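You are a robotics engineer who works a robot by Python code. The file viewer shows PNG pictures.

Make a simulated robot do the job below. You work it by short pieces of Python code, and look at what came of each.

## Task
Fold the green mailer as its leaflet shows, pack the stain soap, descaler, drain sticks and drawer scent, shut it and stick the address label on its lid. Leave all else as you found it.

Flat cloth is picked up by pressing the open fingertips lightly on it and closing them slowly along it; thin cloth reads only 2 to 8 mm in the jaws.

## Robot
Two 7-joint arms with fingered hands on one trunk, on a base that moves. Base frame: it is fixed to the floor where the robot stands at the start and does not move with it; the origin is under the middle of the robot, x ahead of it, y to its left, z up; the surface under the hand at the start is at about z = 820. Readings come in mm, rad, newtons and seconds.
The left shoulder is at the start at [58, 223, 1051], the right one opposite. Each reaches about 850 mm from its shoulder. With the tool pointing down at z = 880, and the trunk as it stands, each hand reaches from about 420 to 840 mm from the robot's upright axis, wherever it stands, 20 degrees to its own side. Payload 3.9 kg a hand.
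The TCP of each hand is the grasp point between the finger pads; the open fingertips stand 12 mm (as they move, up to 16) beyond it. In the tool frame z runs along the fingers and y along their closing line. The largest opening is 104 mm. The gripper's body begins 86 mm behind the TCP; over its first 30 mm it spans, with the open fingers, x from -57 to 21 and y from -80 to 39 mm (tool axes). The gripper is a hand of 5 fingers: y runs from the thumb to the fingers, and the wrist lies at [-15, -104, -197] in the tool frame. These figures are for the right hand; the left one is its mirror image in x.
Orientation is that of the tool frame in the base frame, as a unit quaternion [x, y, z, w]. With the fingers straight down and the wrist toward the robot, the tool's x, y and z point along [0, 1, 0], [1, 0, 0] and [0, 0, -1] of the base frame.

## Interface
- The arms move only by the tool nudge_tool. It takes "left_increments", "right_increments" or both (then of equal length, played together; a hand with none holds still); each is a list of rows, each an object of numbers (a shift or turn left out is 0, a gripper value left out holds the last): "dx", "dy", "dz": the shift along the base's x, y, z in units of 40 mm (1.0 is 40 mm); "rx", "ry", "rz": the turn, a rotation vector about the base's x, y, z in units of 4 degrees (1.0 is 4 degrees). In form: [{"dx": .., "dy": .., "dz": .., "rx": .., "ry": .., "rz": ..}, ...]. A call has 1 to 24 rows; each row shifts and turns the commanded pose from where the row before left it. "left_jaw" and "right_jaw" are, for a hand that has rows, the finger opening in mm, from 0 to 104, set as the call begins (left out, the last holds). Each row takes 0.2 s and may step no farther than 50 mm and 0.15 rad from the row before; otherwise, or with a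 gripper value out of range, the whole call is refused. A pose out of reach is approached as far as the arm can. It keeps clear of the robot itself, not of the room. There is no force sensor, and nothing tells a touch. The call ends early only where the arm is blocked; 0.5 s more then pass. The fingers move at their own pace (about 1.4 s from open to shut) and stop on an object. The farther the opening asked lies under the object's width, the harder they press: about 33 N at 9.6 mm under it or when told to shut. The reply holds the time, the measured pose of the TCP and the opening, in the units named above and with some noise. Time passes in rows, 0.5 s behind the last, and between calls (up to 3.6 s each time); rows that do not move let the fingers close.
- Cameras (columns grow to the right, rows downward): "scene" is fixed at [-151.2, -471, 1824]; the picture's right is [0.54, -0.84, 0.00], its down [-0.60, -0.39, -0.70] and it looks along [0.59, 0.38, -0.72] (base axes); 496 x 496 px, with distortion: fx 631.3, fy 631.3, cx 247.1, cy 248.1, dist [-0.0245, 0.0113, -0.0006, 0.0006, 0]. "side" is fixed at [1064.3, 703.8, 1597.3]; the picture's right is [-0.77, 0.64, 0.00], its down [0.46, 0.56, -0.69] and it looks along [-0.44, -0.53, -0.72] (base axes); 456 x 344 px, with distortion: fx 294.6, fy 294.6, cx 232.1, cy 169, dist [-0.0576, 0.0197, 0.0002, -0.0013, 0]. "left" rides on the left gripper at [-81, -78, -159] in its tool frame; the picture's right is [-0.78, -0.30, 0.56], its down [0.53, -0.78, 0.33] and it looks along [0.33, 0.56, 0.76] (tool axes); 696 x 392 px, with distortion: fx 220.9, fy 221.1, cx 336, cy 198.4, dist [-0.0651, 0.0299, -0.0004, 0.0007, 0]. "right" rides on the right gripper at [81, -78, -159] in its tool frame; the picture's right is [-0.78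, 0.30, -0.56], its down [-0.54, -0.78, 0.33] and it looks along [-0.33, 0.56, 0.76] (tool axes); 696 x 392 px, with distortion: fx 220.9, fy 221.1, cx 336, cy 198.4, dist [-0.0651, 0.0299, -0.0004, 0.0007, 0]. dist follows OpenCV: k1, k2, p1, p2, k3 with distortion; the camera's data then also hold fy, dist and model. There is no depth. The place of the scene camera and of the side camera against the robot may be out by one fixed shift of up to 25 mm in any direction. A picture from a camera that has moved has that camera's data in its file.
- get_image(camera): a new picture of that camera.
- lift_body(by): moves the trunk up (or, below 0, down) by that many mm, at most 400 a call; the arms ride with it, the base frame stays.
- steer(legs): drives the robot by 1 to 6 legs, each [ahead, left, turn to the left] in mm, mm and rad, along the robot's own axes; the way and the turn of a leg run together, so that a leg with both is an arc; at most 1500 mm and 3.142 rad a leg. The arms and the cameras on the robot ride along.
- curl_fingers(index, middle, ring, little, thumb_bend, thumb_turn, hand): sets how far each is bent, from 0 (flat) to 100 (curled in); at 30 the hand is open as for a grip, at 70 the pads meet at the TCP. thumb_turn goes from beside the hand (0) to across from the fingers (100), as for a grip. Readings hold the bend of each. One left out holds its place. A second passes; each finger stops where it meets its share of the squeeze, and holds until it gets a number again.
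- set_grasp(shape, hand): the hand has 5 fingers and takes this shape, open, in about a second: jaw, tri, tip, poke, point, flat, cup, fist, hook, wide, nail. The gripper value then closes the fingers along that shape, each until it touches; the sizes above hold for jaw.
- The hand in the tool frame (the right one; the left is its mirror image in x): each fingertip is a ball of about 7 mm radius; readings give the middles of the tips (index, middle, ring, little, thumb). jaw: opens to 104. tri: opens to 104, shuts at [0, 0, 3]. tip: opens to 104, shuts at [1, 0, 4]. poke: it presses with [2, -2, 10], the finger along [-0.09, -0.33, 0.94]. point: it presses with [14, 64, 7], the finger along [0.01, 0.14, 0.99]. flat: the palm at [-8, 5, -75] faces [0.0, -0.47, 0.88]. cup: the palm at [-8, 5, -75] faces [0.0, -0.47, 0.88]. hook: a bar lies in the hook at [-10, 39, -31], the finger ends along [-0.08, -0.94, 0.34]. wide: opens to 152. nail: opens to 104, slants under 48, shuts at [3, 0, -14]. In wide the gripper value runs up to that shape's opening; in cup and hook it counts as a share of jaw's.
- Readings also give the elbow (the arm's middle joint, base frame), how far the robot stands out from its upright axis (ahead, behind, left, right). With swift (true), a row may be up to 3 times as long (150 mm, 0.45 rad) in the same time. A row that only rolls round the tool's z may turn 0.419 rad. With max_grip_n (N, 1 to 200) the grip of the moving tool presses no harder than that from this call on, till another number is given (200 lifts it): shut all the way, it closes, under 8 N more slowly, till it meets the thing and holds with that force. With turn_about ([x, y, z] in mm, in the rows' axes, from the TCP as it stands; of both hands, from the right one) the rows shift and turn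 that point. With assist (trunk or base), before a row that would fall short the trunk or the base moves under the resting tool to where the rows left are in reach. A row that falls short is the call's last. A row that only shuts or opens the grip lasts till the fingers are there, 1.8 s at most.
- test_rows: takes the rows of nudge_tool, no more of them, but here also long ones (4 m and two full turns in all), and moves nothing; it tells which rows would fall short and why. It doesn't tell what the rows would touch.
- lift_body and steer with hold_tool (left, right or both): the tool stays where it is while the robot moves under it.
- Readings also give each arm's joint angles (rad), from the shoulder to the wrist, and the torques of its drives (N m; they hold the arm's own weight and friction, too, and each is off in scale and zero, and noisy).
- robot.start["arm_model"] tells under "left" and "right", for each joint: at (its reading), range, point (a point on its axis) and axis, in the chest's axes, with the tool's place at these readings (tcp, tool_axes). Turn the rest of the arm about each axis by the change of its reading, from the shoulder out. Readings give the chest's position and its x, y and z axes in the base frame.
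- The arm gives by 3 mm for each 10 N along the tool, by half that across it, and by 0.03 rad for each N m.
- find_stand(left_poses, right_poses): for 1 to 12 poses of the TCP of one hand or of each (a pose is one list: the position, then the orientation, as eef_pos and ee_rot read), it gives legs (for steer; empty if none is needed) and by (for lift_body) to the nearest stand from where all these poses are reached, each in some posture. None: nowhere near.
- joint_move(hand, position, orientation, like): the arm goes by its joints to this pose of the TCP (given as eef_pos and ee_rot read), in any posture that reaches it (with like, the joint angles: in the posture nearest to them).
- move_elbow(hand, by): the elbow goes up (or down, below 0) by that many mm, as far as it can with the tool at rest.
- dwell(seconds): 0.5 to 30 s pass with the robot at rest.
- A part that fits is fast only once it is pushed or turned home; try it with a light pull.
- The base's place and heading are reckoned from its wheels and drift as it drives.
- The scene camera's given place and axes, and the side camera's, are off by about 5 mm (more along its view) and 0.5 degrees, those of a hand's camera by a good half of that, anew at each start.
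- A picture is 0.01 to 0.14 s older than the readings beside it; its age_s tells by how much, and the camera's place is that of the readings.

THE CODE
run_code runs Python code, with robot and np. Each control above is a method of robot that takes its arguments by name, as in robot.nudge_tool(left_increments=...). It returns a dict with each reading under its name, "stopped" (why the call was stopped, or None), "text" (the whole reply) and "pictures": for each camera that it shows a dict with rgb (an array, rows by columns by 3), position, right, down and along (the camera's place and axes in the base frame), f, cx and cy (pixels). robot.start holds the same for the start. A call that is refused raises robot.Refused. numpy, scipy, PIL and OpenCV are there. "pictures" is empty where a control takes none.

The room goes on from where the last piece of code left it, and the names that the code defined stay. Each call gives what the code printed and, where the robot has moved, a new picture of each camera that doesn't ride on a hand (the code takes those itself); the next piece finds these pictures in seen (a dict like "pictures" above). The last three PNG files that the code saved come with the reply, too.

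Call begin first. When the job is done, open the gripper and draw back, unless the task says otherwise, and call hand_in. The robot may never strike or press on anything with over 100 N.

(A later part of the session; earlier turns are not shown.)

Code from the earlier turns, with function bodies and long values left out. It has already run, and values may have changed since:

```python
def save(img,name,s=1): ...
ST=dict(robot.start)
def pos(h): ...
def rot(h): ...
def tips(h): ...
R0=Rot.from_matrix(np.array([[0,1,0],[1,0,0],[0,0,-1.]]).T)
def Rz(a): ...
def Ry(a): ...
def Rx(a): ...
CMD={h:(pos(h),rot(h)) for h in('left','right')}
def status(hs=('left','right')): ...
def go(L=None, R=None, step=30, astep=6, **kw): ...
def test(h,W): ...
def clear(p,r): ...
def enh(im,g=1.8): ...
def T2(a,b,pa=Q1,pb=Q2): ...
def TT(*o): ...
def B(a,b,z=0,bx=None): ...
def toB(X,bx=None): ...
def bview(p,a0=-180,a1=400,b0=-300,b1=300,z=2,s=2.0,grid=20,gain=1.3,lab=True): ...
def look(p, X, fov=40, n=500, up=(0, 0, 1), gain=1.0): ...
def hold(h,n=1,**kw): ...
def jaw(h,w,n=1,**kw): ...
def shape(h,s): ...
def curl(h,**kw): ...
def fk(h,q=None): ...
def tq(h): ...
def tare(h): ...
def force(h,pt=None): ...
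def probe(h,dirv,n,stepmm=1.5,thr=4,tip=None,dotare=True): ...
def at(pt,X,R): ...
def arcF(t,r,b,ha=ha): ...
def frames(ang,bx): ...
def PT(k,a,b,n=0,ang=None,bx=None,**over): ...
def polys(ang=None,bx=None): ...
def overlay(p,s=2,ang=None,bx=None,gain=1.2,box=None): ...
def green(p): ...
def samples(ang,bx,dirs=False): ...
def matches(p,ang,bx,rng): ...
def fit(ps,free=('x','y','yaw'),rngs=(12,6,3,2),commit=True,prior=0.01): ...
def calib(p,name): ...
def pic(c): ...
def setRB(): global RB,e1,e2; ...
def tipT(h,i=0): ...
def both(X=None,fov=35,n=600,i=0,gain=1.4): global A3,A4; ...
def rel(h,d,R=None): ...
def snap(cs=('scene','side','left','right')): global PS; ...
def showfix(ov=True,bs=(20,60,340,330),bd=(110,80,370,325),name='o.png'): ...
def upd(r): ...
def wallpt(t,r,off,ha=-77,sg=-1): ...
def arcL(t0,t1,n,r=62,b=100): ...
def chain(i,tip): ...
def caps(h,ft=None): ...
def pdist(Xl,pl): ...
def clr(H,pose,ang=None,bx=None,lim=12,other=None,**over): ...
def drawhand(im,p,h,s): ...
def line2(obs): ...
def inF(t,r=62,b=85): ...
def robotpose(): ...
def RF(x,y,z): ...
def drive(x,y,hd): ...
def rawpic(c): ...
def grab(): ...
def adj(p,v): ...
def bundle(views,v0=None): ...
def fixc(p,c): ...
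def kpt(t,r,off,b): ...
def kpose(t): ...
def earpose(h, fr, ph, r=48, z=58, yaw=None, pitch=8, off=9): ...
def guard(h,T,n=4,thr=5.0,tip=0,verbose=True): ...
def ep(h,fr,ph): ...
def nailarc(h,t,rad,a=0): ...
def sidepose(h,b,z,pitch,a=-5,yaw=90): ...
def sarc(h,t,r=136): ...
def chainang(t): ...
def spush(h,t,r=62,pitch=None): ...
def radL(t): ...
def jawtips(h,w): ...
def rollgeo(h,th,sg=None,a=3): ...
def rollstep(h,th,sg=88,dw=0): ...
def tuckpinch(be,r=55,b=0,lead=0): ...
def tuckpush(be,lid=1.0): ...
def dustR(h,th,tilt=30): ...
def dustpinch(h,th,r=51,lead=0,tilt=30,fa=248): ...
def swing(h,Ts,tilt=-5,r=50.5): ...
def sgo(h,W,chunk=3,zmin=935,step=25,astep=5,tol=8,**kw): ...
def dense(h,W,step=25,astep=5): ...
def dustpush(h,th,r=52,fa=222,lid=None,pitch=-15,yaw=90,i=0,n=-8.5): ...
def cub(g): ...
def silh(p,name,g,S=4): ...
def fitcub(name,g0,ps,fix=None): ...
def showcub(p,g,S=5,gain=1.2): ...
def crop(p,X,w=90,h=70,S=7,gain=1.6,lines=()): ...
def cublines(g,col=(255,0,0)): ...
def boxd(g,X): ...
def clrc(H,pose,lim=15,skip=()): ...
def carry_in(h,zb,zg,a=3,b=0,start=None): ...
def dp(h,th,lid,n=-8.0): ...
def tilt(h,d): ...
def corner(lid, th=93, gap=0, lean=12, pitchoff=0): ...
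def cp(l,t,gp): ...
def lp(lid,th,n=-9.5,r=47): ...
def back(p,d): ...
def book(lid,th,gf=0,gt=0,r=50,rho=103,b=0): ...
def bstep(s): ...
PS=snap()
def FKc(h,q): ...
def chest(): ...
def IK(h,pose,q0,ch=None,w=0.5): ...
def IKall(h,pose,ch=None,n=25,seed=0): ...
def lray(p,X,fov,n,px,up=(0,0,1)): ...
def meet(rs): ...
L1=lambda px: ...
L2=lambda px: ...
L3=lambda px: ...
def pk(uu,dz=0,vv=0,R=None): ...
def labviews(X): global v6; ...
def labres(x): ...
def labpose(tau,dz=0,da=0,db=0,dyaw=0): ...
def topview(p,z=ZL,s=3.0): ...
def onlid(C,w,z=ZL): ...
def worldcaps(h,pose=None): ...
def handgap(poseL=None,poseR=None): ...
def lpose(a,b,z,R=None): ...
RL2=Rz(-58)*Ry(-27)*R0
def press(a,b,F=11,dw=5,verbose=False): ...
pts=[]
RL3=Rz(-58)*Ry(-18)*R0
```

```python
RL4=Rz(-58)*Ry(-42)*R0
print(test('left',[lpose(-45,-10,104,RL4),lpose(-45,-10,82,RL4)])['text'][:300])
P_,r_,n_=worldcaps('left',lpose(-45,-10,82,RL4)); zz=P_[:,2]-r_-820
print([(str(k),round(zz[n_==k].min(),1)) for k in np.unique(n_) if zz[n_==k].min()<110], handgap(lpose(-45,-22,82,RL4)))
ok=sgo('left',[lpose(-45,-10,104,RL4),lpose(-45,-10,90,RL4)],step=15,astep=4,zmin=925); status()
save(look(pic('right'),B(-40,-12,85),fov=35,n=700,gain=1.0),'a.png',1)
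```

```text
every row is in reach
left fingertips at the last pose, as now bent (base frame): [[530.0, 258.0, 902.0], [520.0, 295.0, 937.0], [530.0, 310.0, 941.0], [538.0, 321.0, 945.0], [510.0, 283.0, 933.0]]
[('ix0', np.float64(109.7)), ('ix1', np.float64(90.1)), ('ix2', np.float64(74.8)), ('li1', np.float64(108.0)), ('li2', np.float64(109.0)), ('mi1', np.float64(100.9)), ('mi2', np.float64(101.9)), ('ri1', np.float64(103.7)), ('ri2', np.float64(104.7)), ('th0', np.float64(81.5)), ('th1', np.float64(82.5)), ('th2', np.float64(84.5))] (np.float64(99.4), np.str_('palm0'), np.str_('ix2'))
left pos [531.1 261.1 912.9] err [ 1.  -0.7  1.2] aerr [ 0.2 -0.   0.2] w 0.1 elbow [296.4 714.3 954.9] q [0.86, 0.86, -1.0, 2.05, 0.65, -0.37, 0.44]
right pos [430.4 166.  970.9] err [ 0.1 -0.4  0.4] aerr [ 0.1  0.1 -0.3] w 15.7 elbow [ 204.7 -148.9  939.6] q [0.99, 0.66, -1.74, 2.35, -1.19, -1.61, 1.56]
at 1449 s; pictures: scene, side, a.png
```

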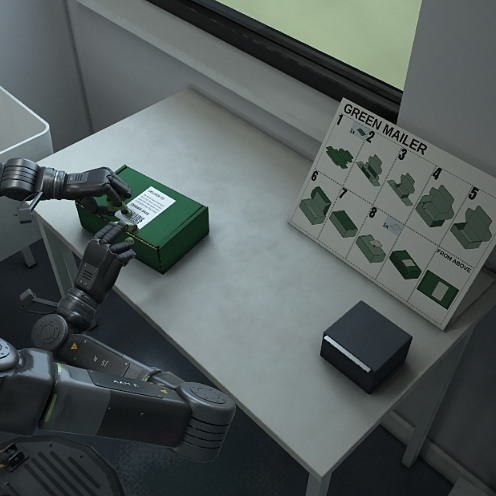

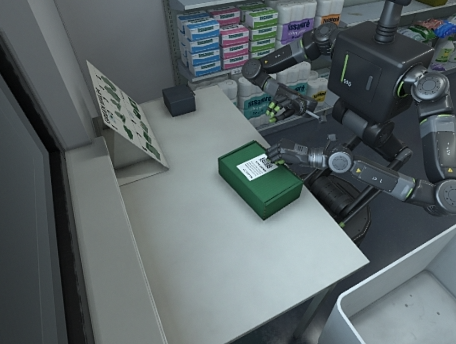

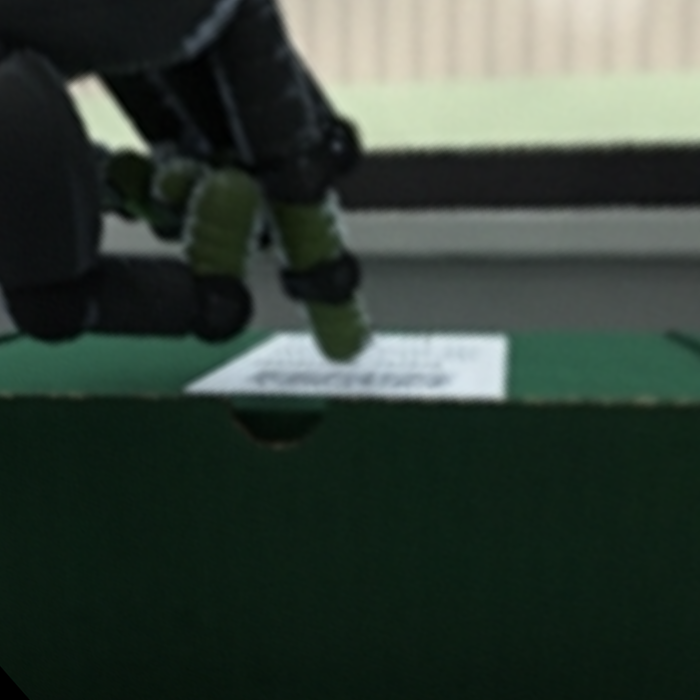

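```python
tare('left')
for z in (86,83.5,81.5,80):
    go(L=[lpose(-45,-10,z,RL4)],step=2,quiet=True); f=force('left'); print(z,toB(tips('left')[0]),f,ST['left_elbow'])
    if f[2]>3.5: break
zc=z
save(look(pic('right'),B(-40,-12,85),fov=35,n=700,gain=1.0),'a.png',1)
go(L=[lpose(-45,-19,zc,RL4)],step=1.2,quiet=True); print(toB(tips('left')[0]),force('left'))
save(look(pic('right'),B(-40,-12,85),fov=35,n=700,gain=1.0),'b.png',1)
go(L=[lpose(-45,-18,104,RL4)],step=4,quiet=True)
snap(); fit([PS['left'],PS['right']],('x','y','yaw'),(6,3,2),True); setRB()
save(bview(PS['left'],-110,110,-150,150,z=79,s=3,grid=20,gain=1.2),'c.png',1)
```

```text
86 [-45.9 -10.8  87. ] [-0.6  0.4  0.3] [294.1, 715.0, 954.2]
83.5 [-45.2 -11.   85.1] [ 1.5 -2.  -0.8] [293.4, 712.5, 950.3]
81.5 [-45.8 -10.7  83.3] [ 0.5 -0.4  1.4] [293.6, 714.4, 951.9]
80 [-47.4 -12.1  82.5] [ 1.6 -2.2  2.8] [294.1, 713.6, 952.0]
[-42.8 -21.1  83.2] [-1.7  3.   2.6]
fit n [165, 172] med 0.4 c [574.6 266.7 820. ] yaw -3.59 {} {'pitch': 0, 'roll': 0}
at 1455 s; pictures: scene, side, a.png, b.png, c.png
```

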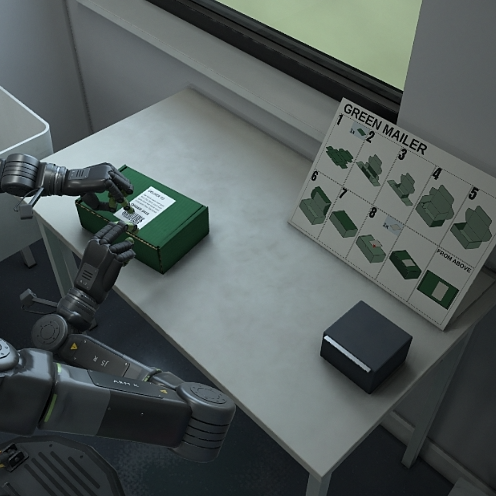

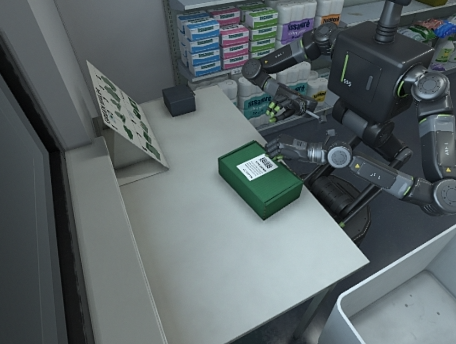

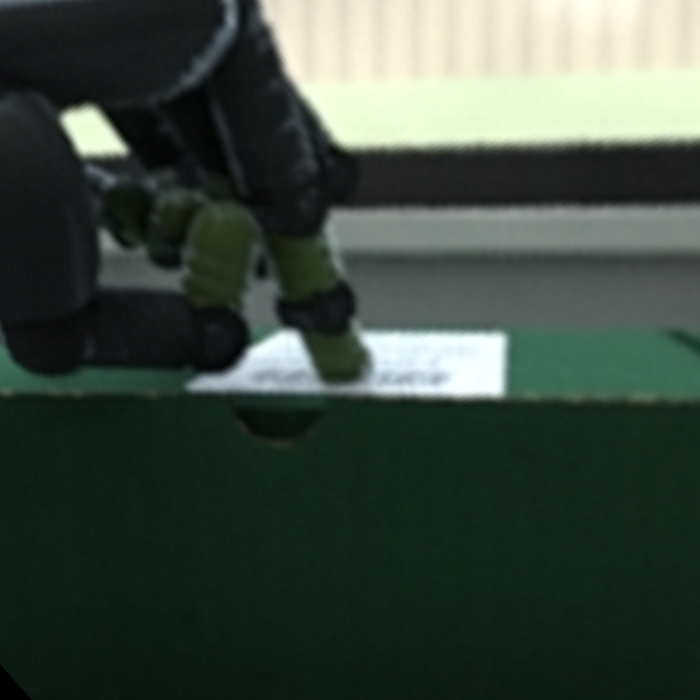

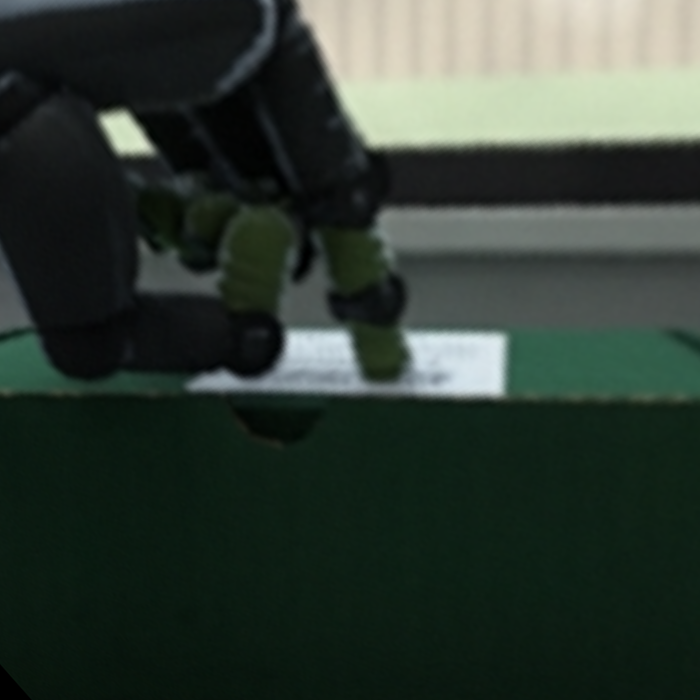

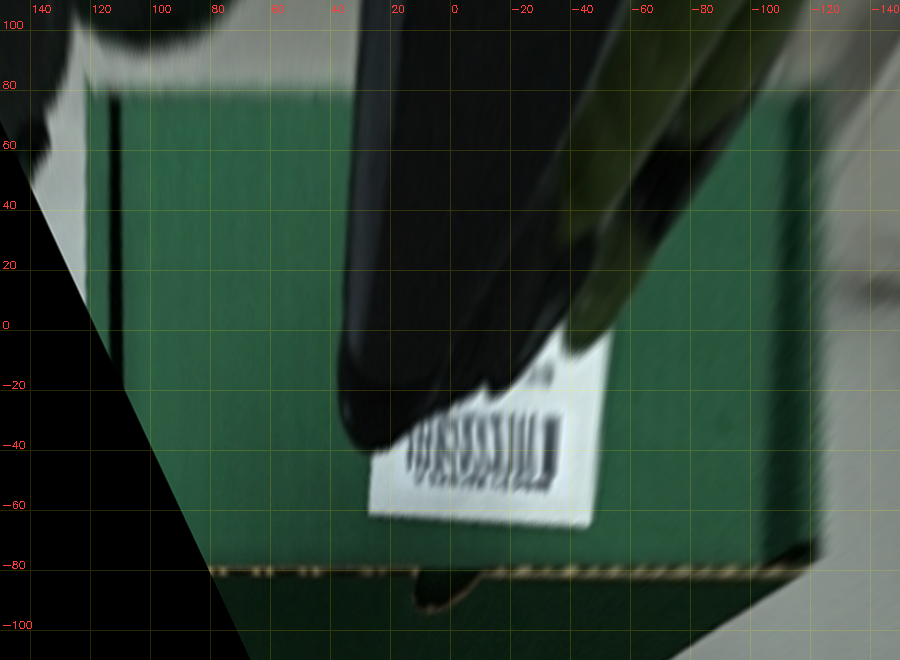

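```python
ok=sgo('left',[lpose(-45,-10,150,Rz(-58)*Ry(-25)*R0),(B(-40,200,200),Rz(-55)*Ry(-15)*R0)],step=25,astep=5,zmin=925)
shape('left','jaw')
pR,RR=CMD['right']
ok2=sgo('right',[(np.array([420,60,1040.]),Rz(5)*Ry(-45)*R0)],step=20,astep=4,zmin=880)
shape('right','jaw')
upd(robot.dwell(seconds=8))
status(); snap()
fit(list(PS.values()),('x','y','yaw'),(4,2),True); setRB()
save(look(PS['left'],B(0,0,60),fov=70,n=800,gain=1.2),'a.png',1)
save(look(PS['right'],B(0,0,50),fov=60,n=800,gain=1.4),'b.png',1)
save(look(PS['scene'],B(0,0,50),fov=15,n=800,gain=1.3),'c.png',1)
```

```text
SGO stop 0 8 14.041528033192195 3.1429395056815257 None
right pos [429.2 138.3 989.5] err [0. 0. 0.] aerr [0. 0. 0.] w 15.7 elbow [ 187.4 -185.5  977. ] q [1.05, 0.8, -1.67, 2.5, -0.93, -1.54, 1.54]
left pos [ 547.5  468.9 1020.3] err [0.3 0.1 0.3] aerr [ 0.2 -0.3  0. ] w 96.7 elbow [ 257.5  791.2 1087. ] q [1.34, 1.25, -0.95, 1.92, 1.73, -1.0, -0.18]
right pos [429.2 138.2 989.7] err [ 0.  -0.1  0.2] aerr [0. 0. 0.] w 95.8 elbow [ 187.4 -185.5  977. ] q [1.05, 0.8, -1.67, 2.5, -0.93, -1.54, 1.54]
fit n [265, 358, 304, 182] med 0.58 c [576.6 264.5 820. ] yaw -3.5 {} {'pitch': 0, 'roll': 0}
at 1473 s; pictures: scene, side, a.png, b.png, c.png
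```

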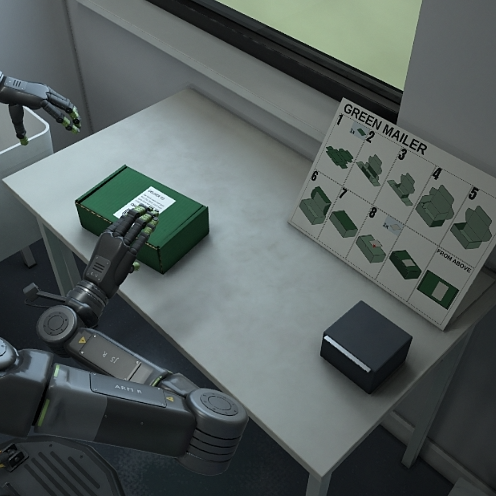

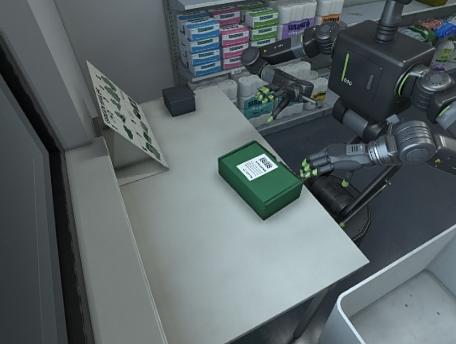

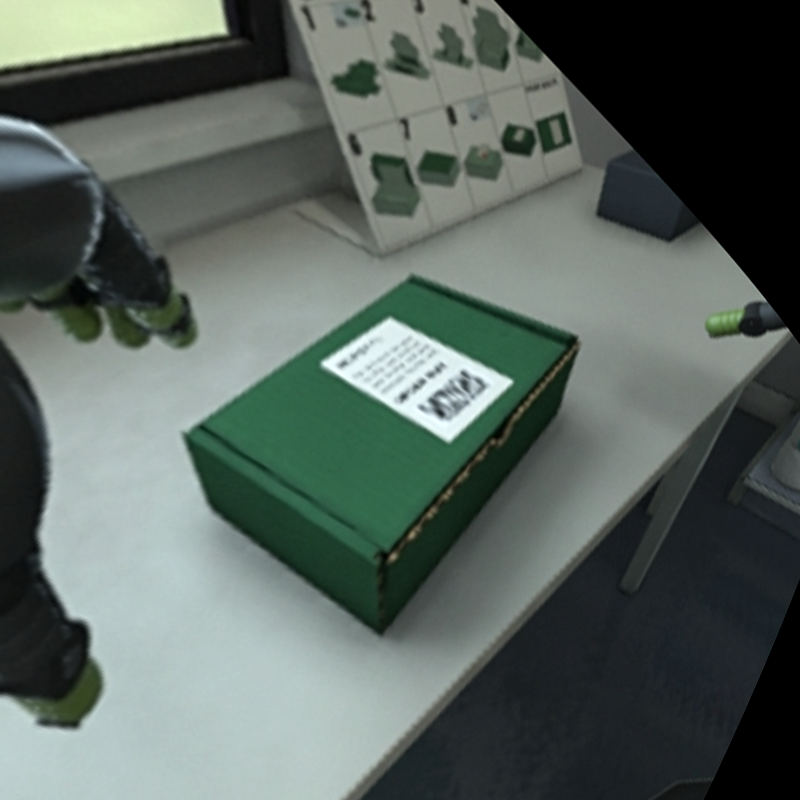

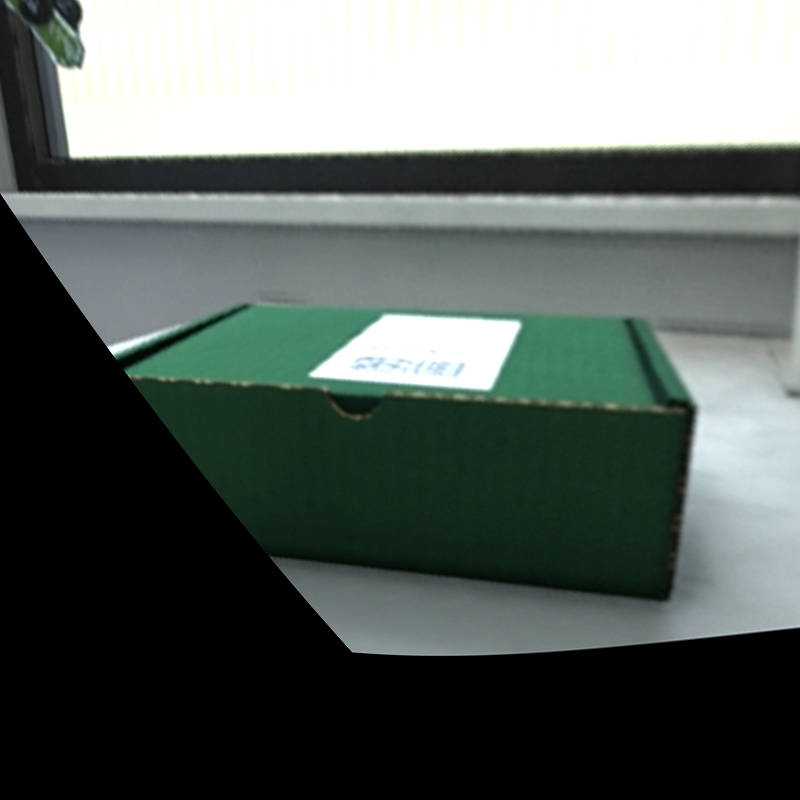

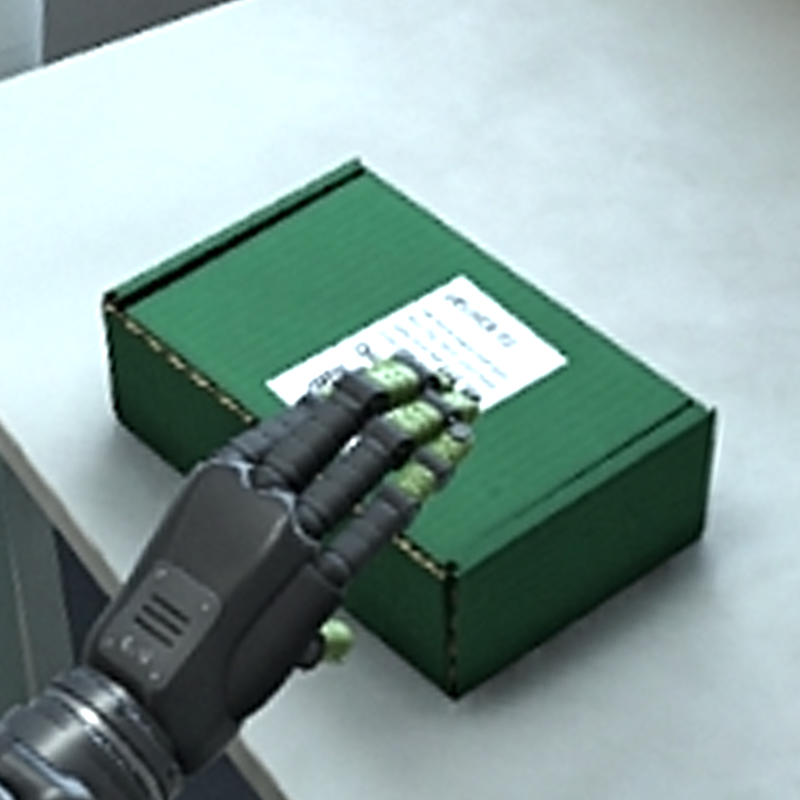

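```python
r=robot.steer(legs=[[-150.0,-30.0,0.0]]); upd(r); print(r['stopped'])
for h in ('left','right'): CMD[h]=(pos(h),rot(h))
upd(robot.dwell(seconds=5)); status(); snap()
s0=robot.start['pictures']
save(np.hstack([s0['scene']['rgb'],PS['scene']['rgb']]),'a.png',1.6)
save(np.hstack([s0['side']['rgb'],PS['side']['rgb']]),'b.png',1.7)
save(bview(PS['scene'],-110,110,-150,150,z=80,s=3,grid=20,gain=1.1),'c.png',1)
```

```text
None
left pos [ 397.6  460.6 1021. ] err [ 0.3  0.1 -0.4] aerr [ 0.1  0.1 -0. ] w 96.7 elbow [ 109.1  785.5 1088.8] q [1.34, 1.25, -0.95, 1.92, 1.74, -1.0, -0.18]
right pos [280.1 130.4 990. ] err [ 1.4  0.9 -0.6] aerr [0. 0. 0.] w 95.8 elbow [  34.2 -190.7  973.1] q [1.05, 0.8, -1.67, 2.5, -0.94, -1.54, 1.54]
at 1484 s; pictures: scene, side, a.png, b.png, c.png
```

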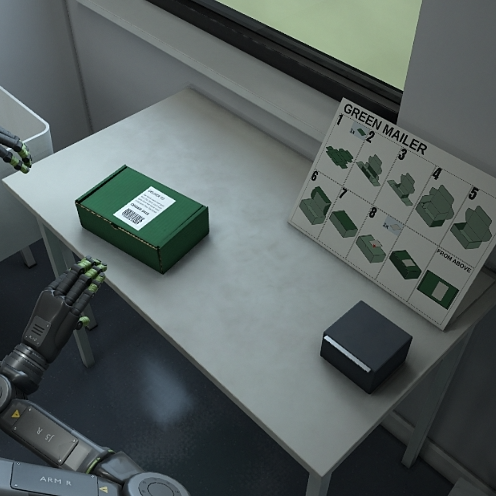

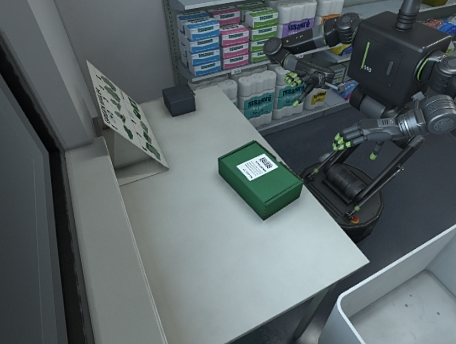

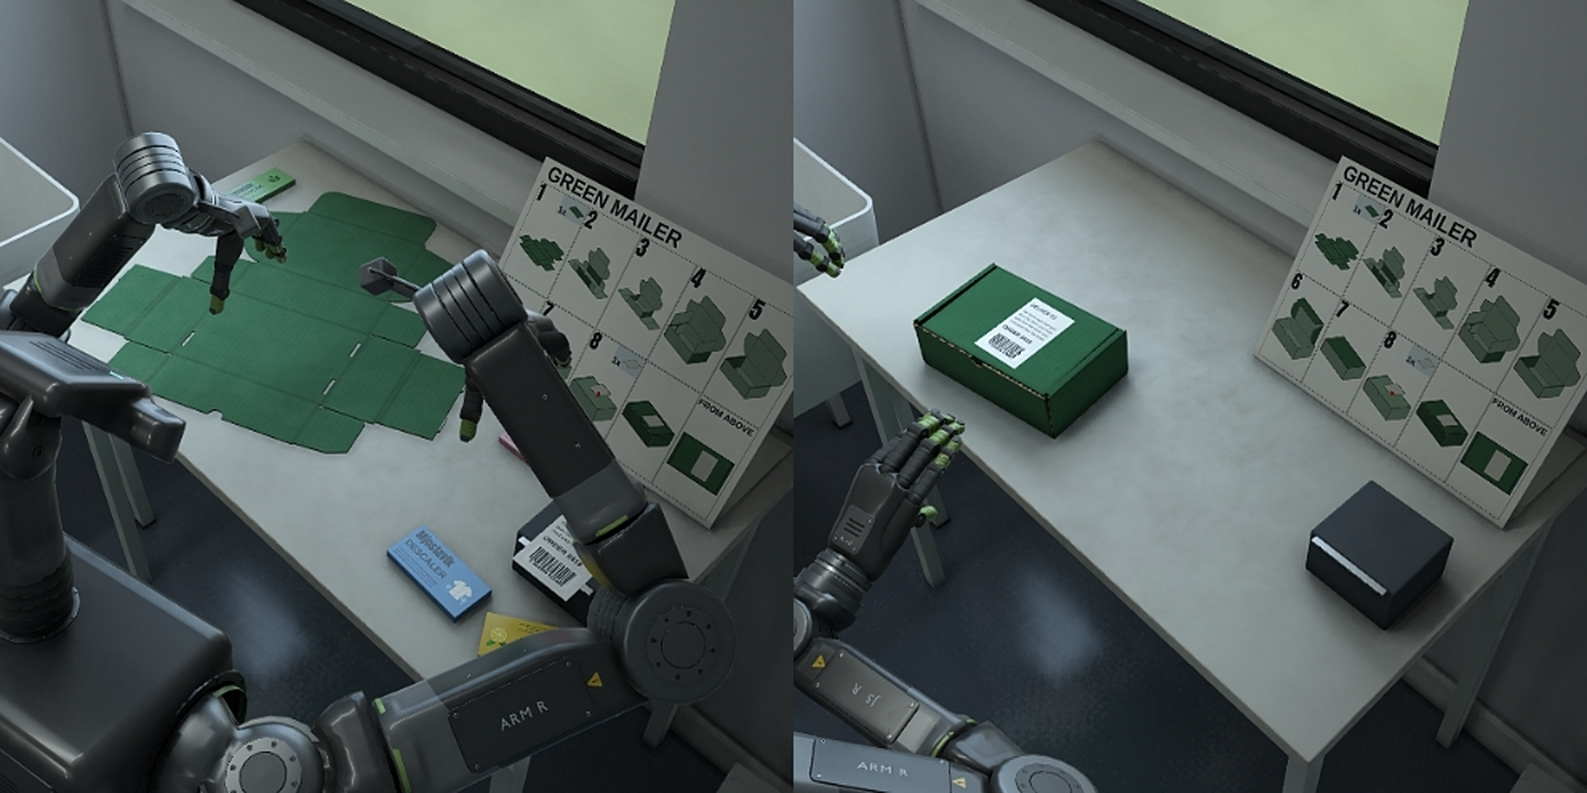

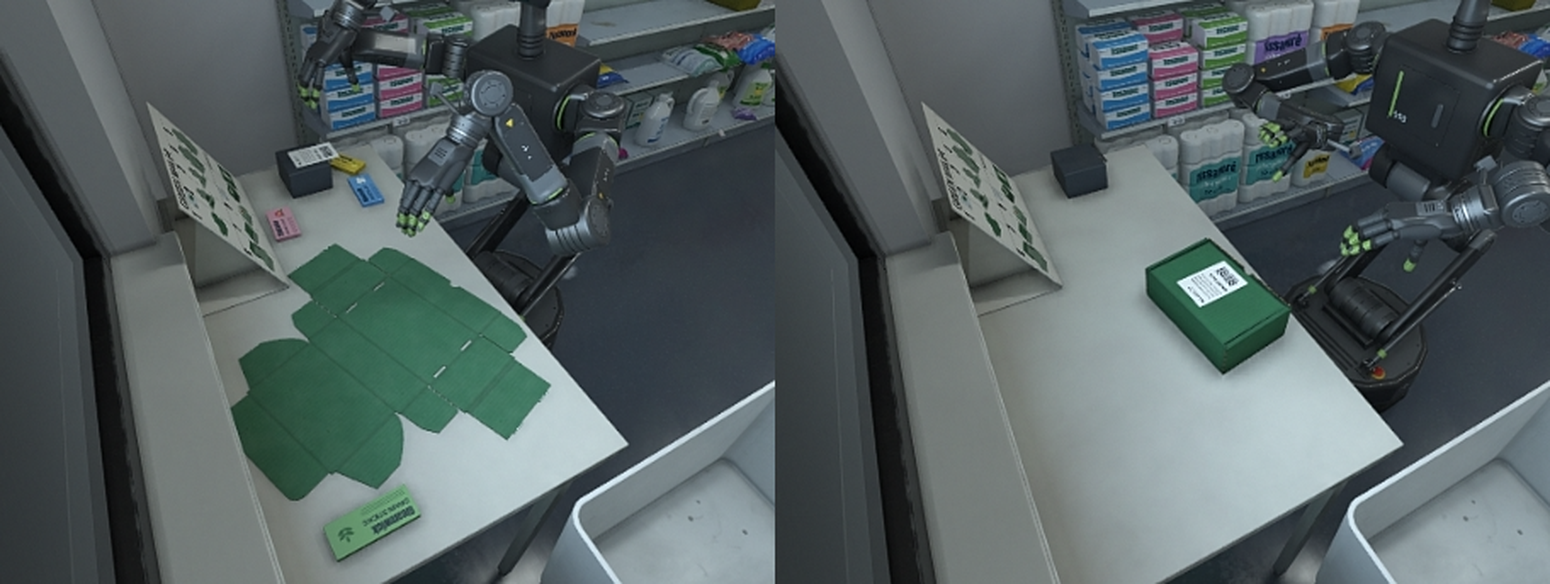

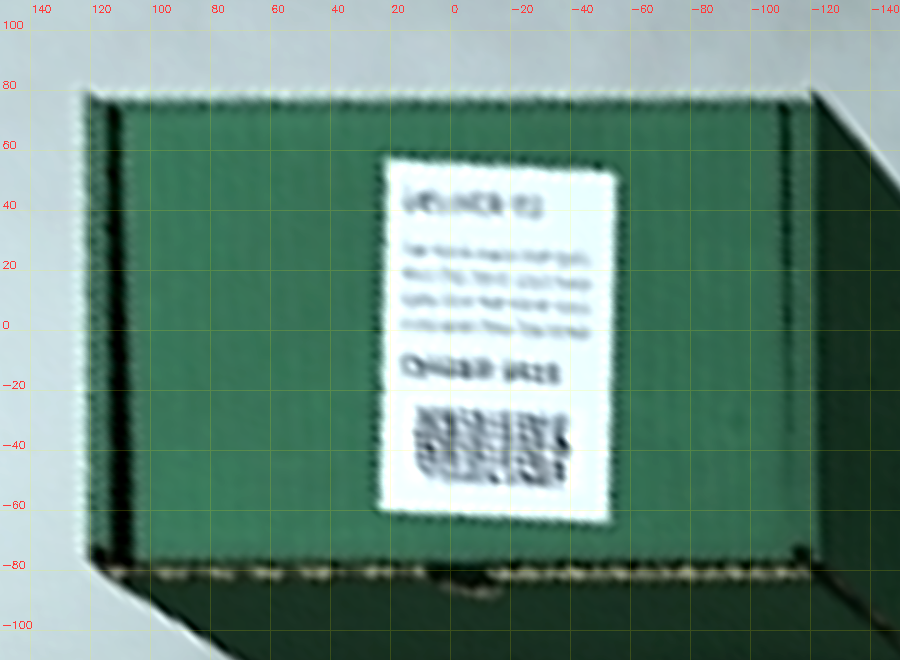

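Request:
hand_in()

```text
Handed in.
```

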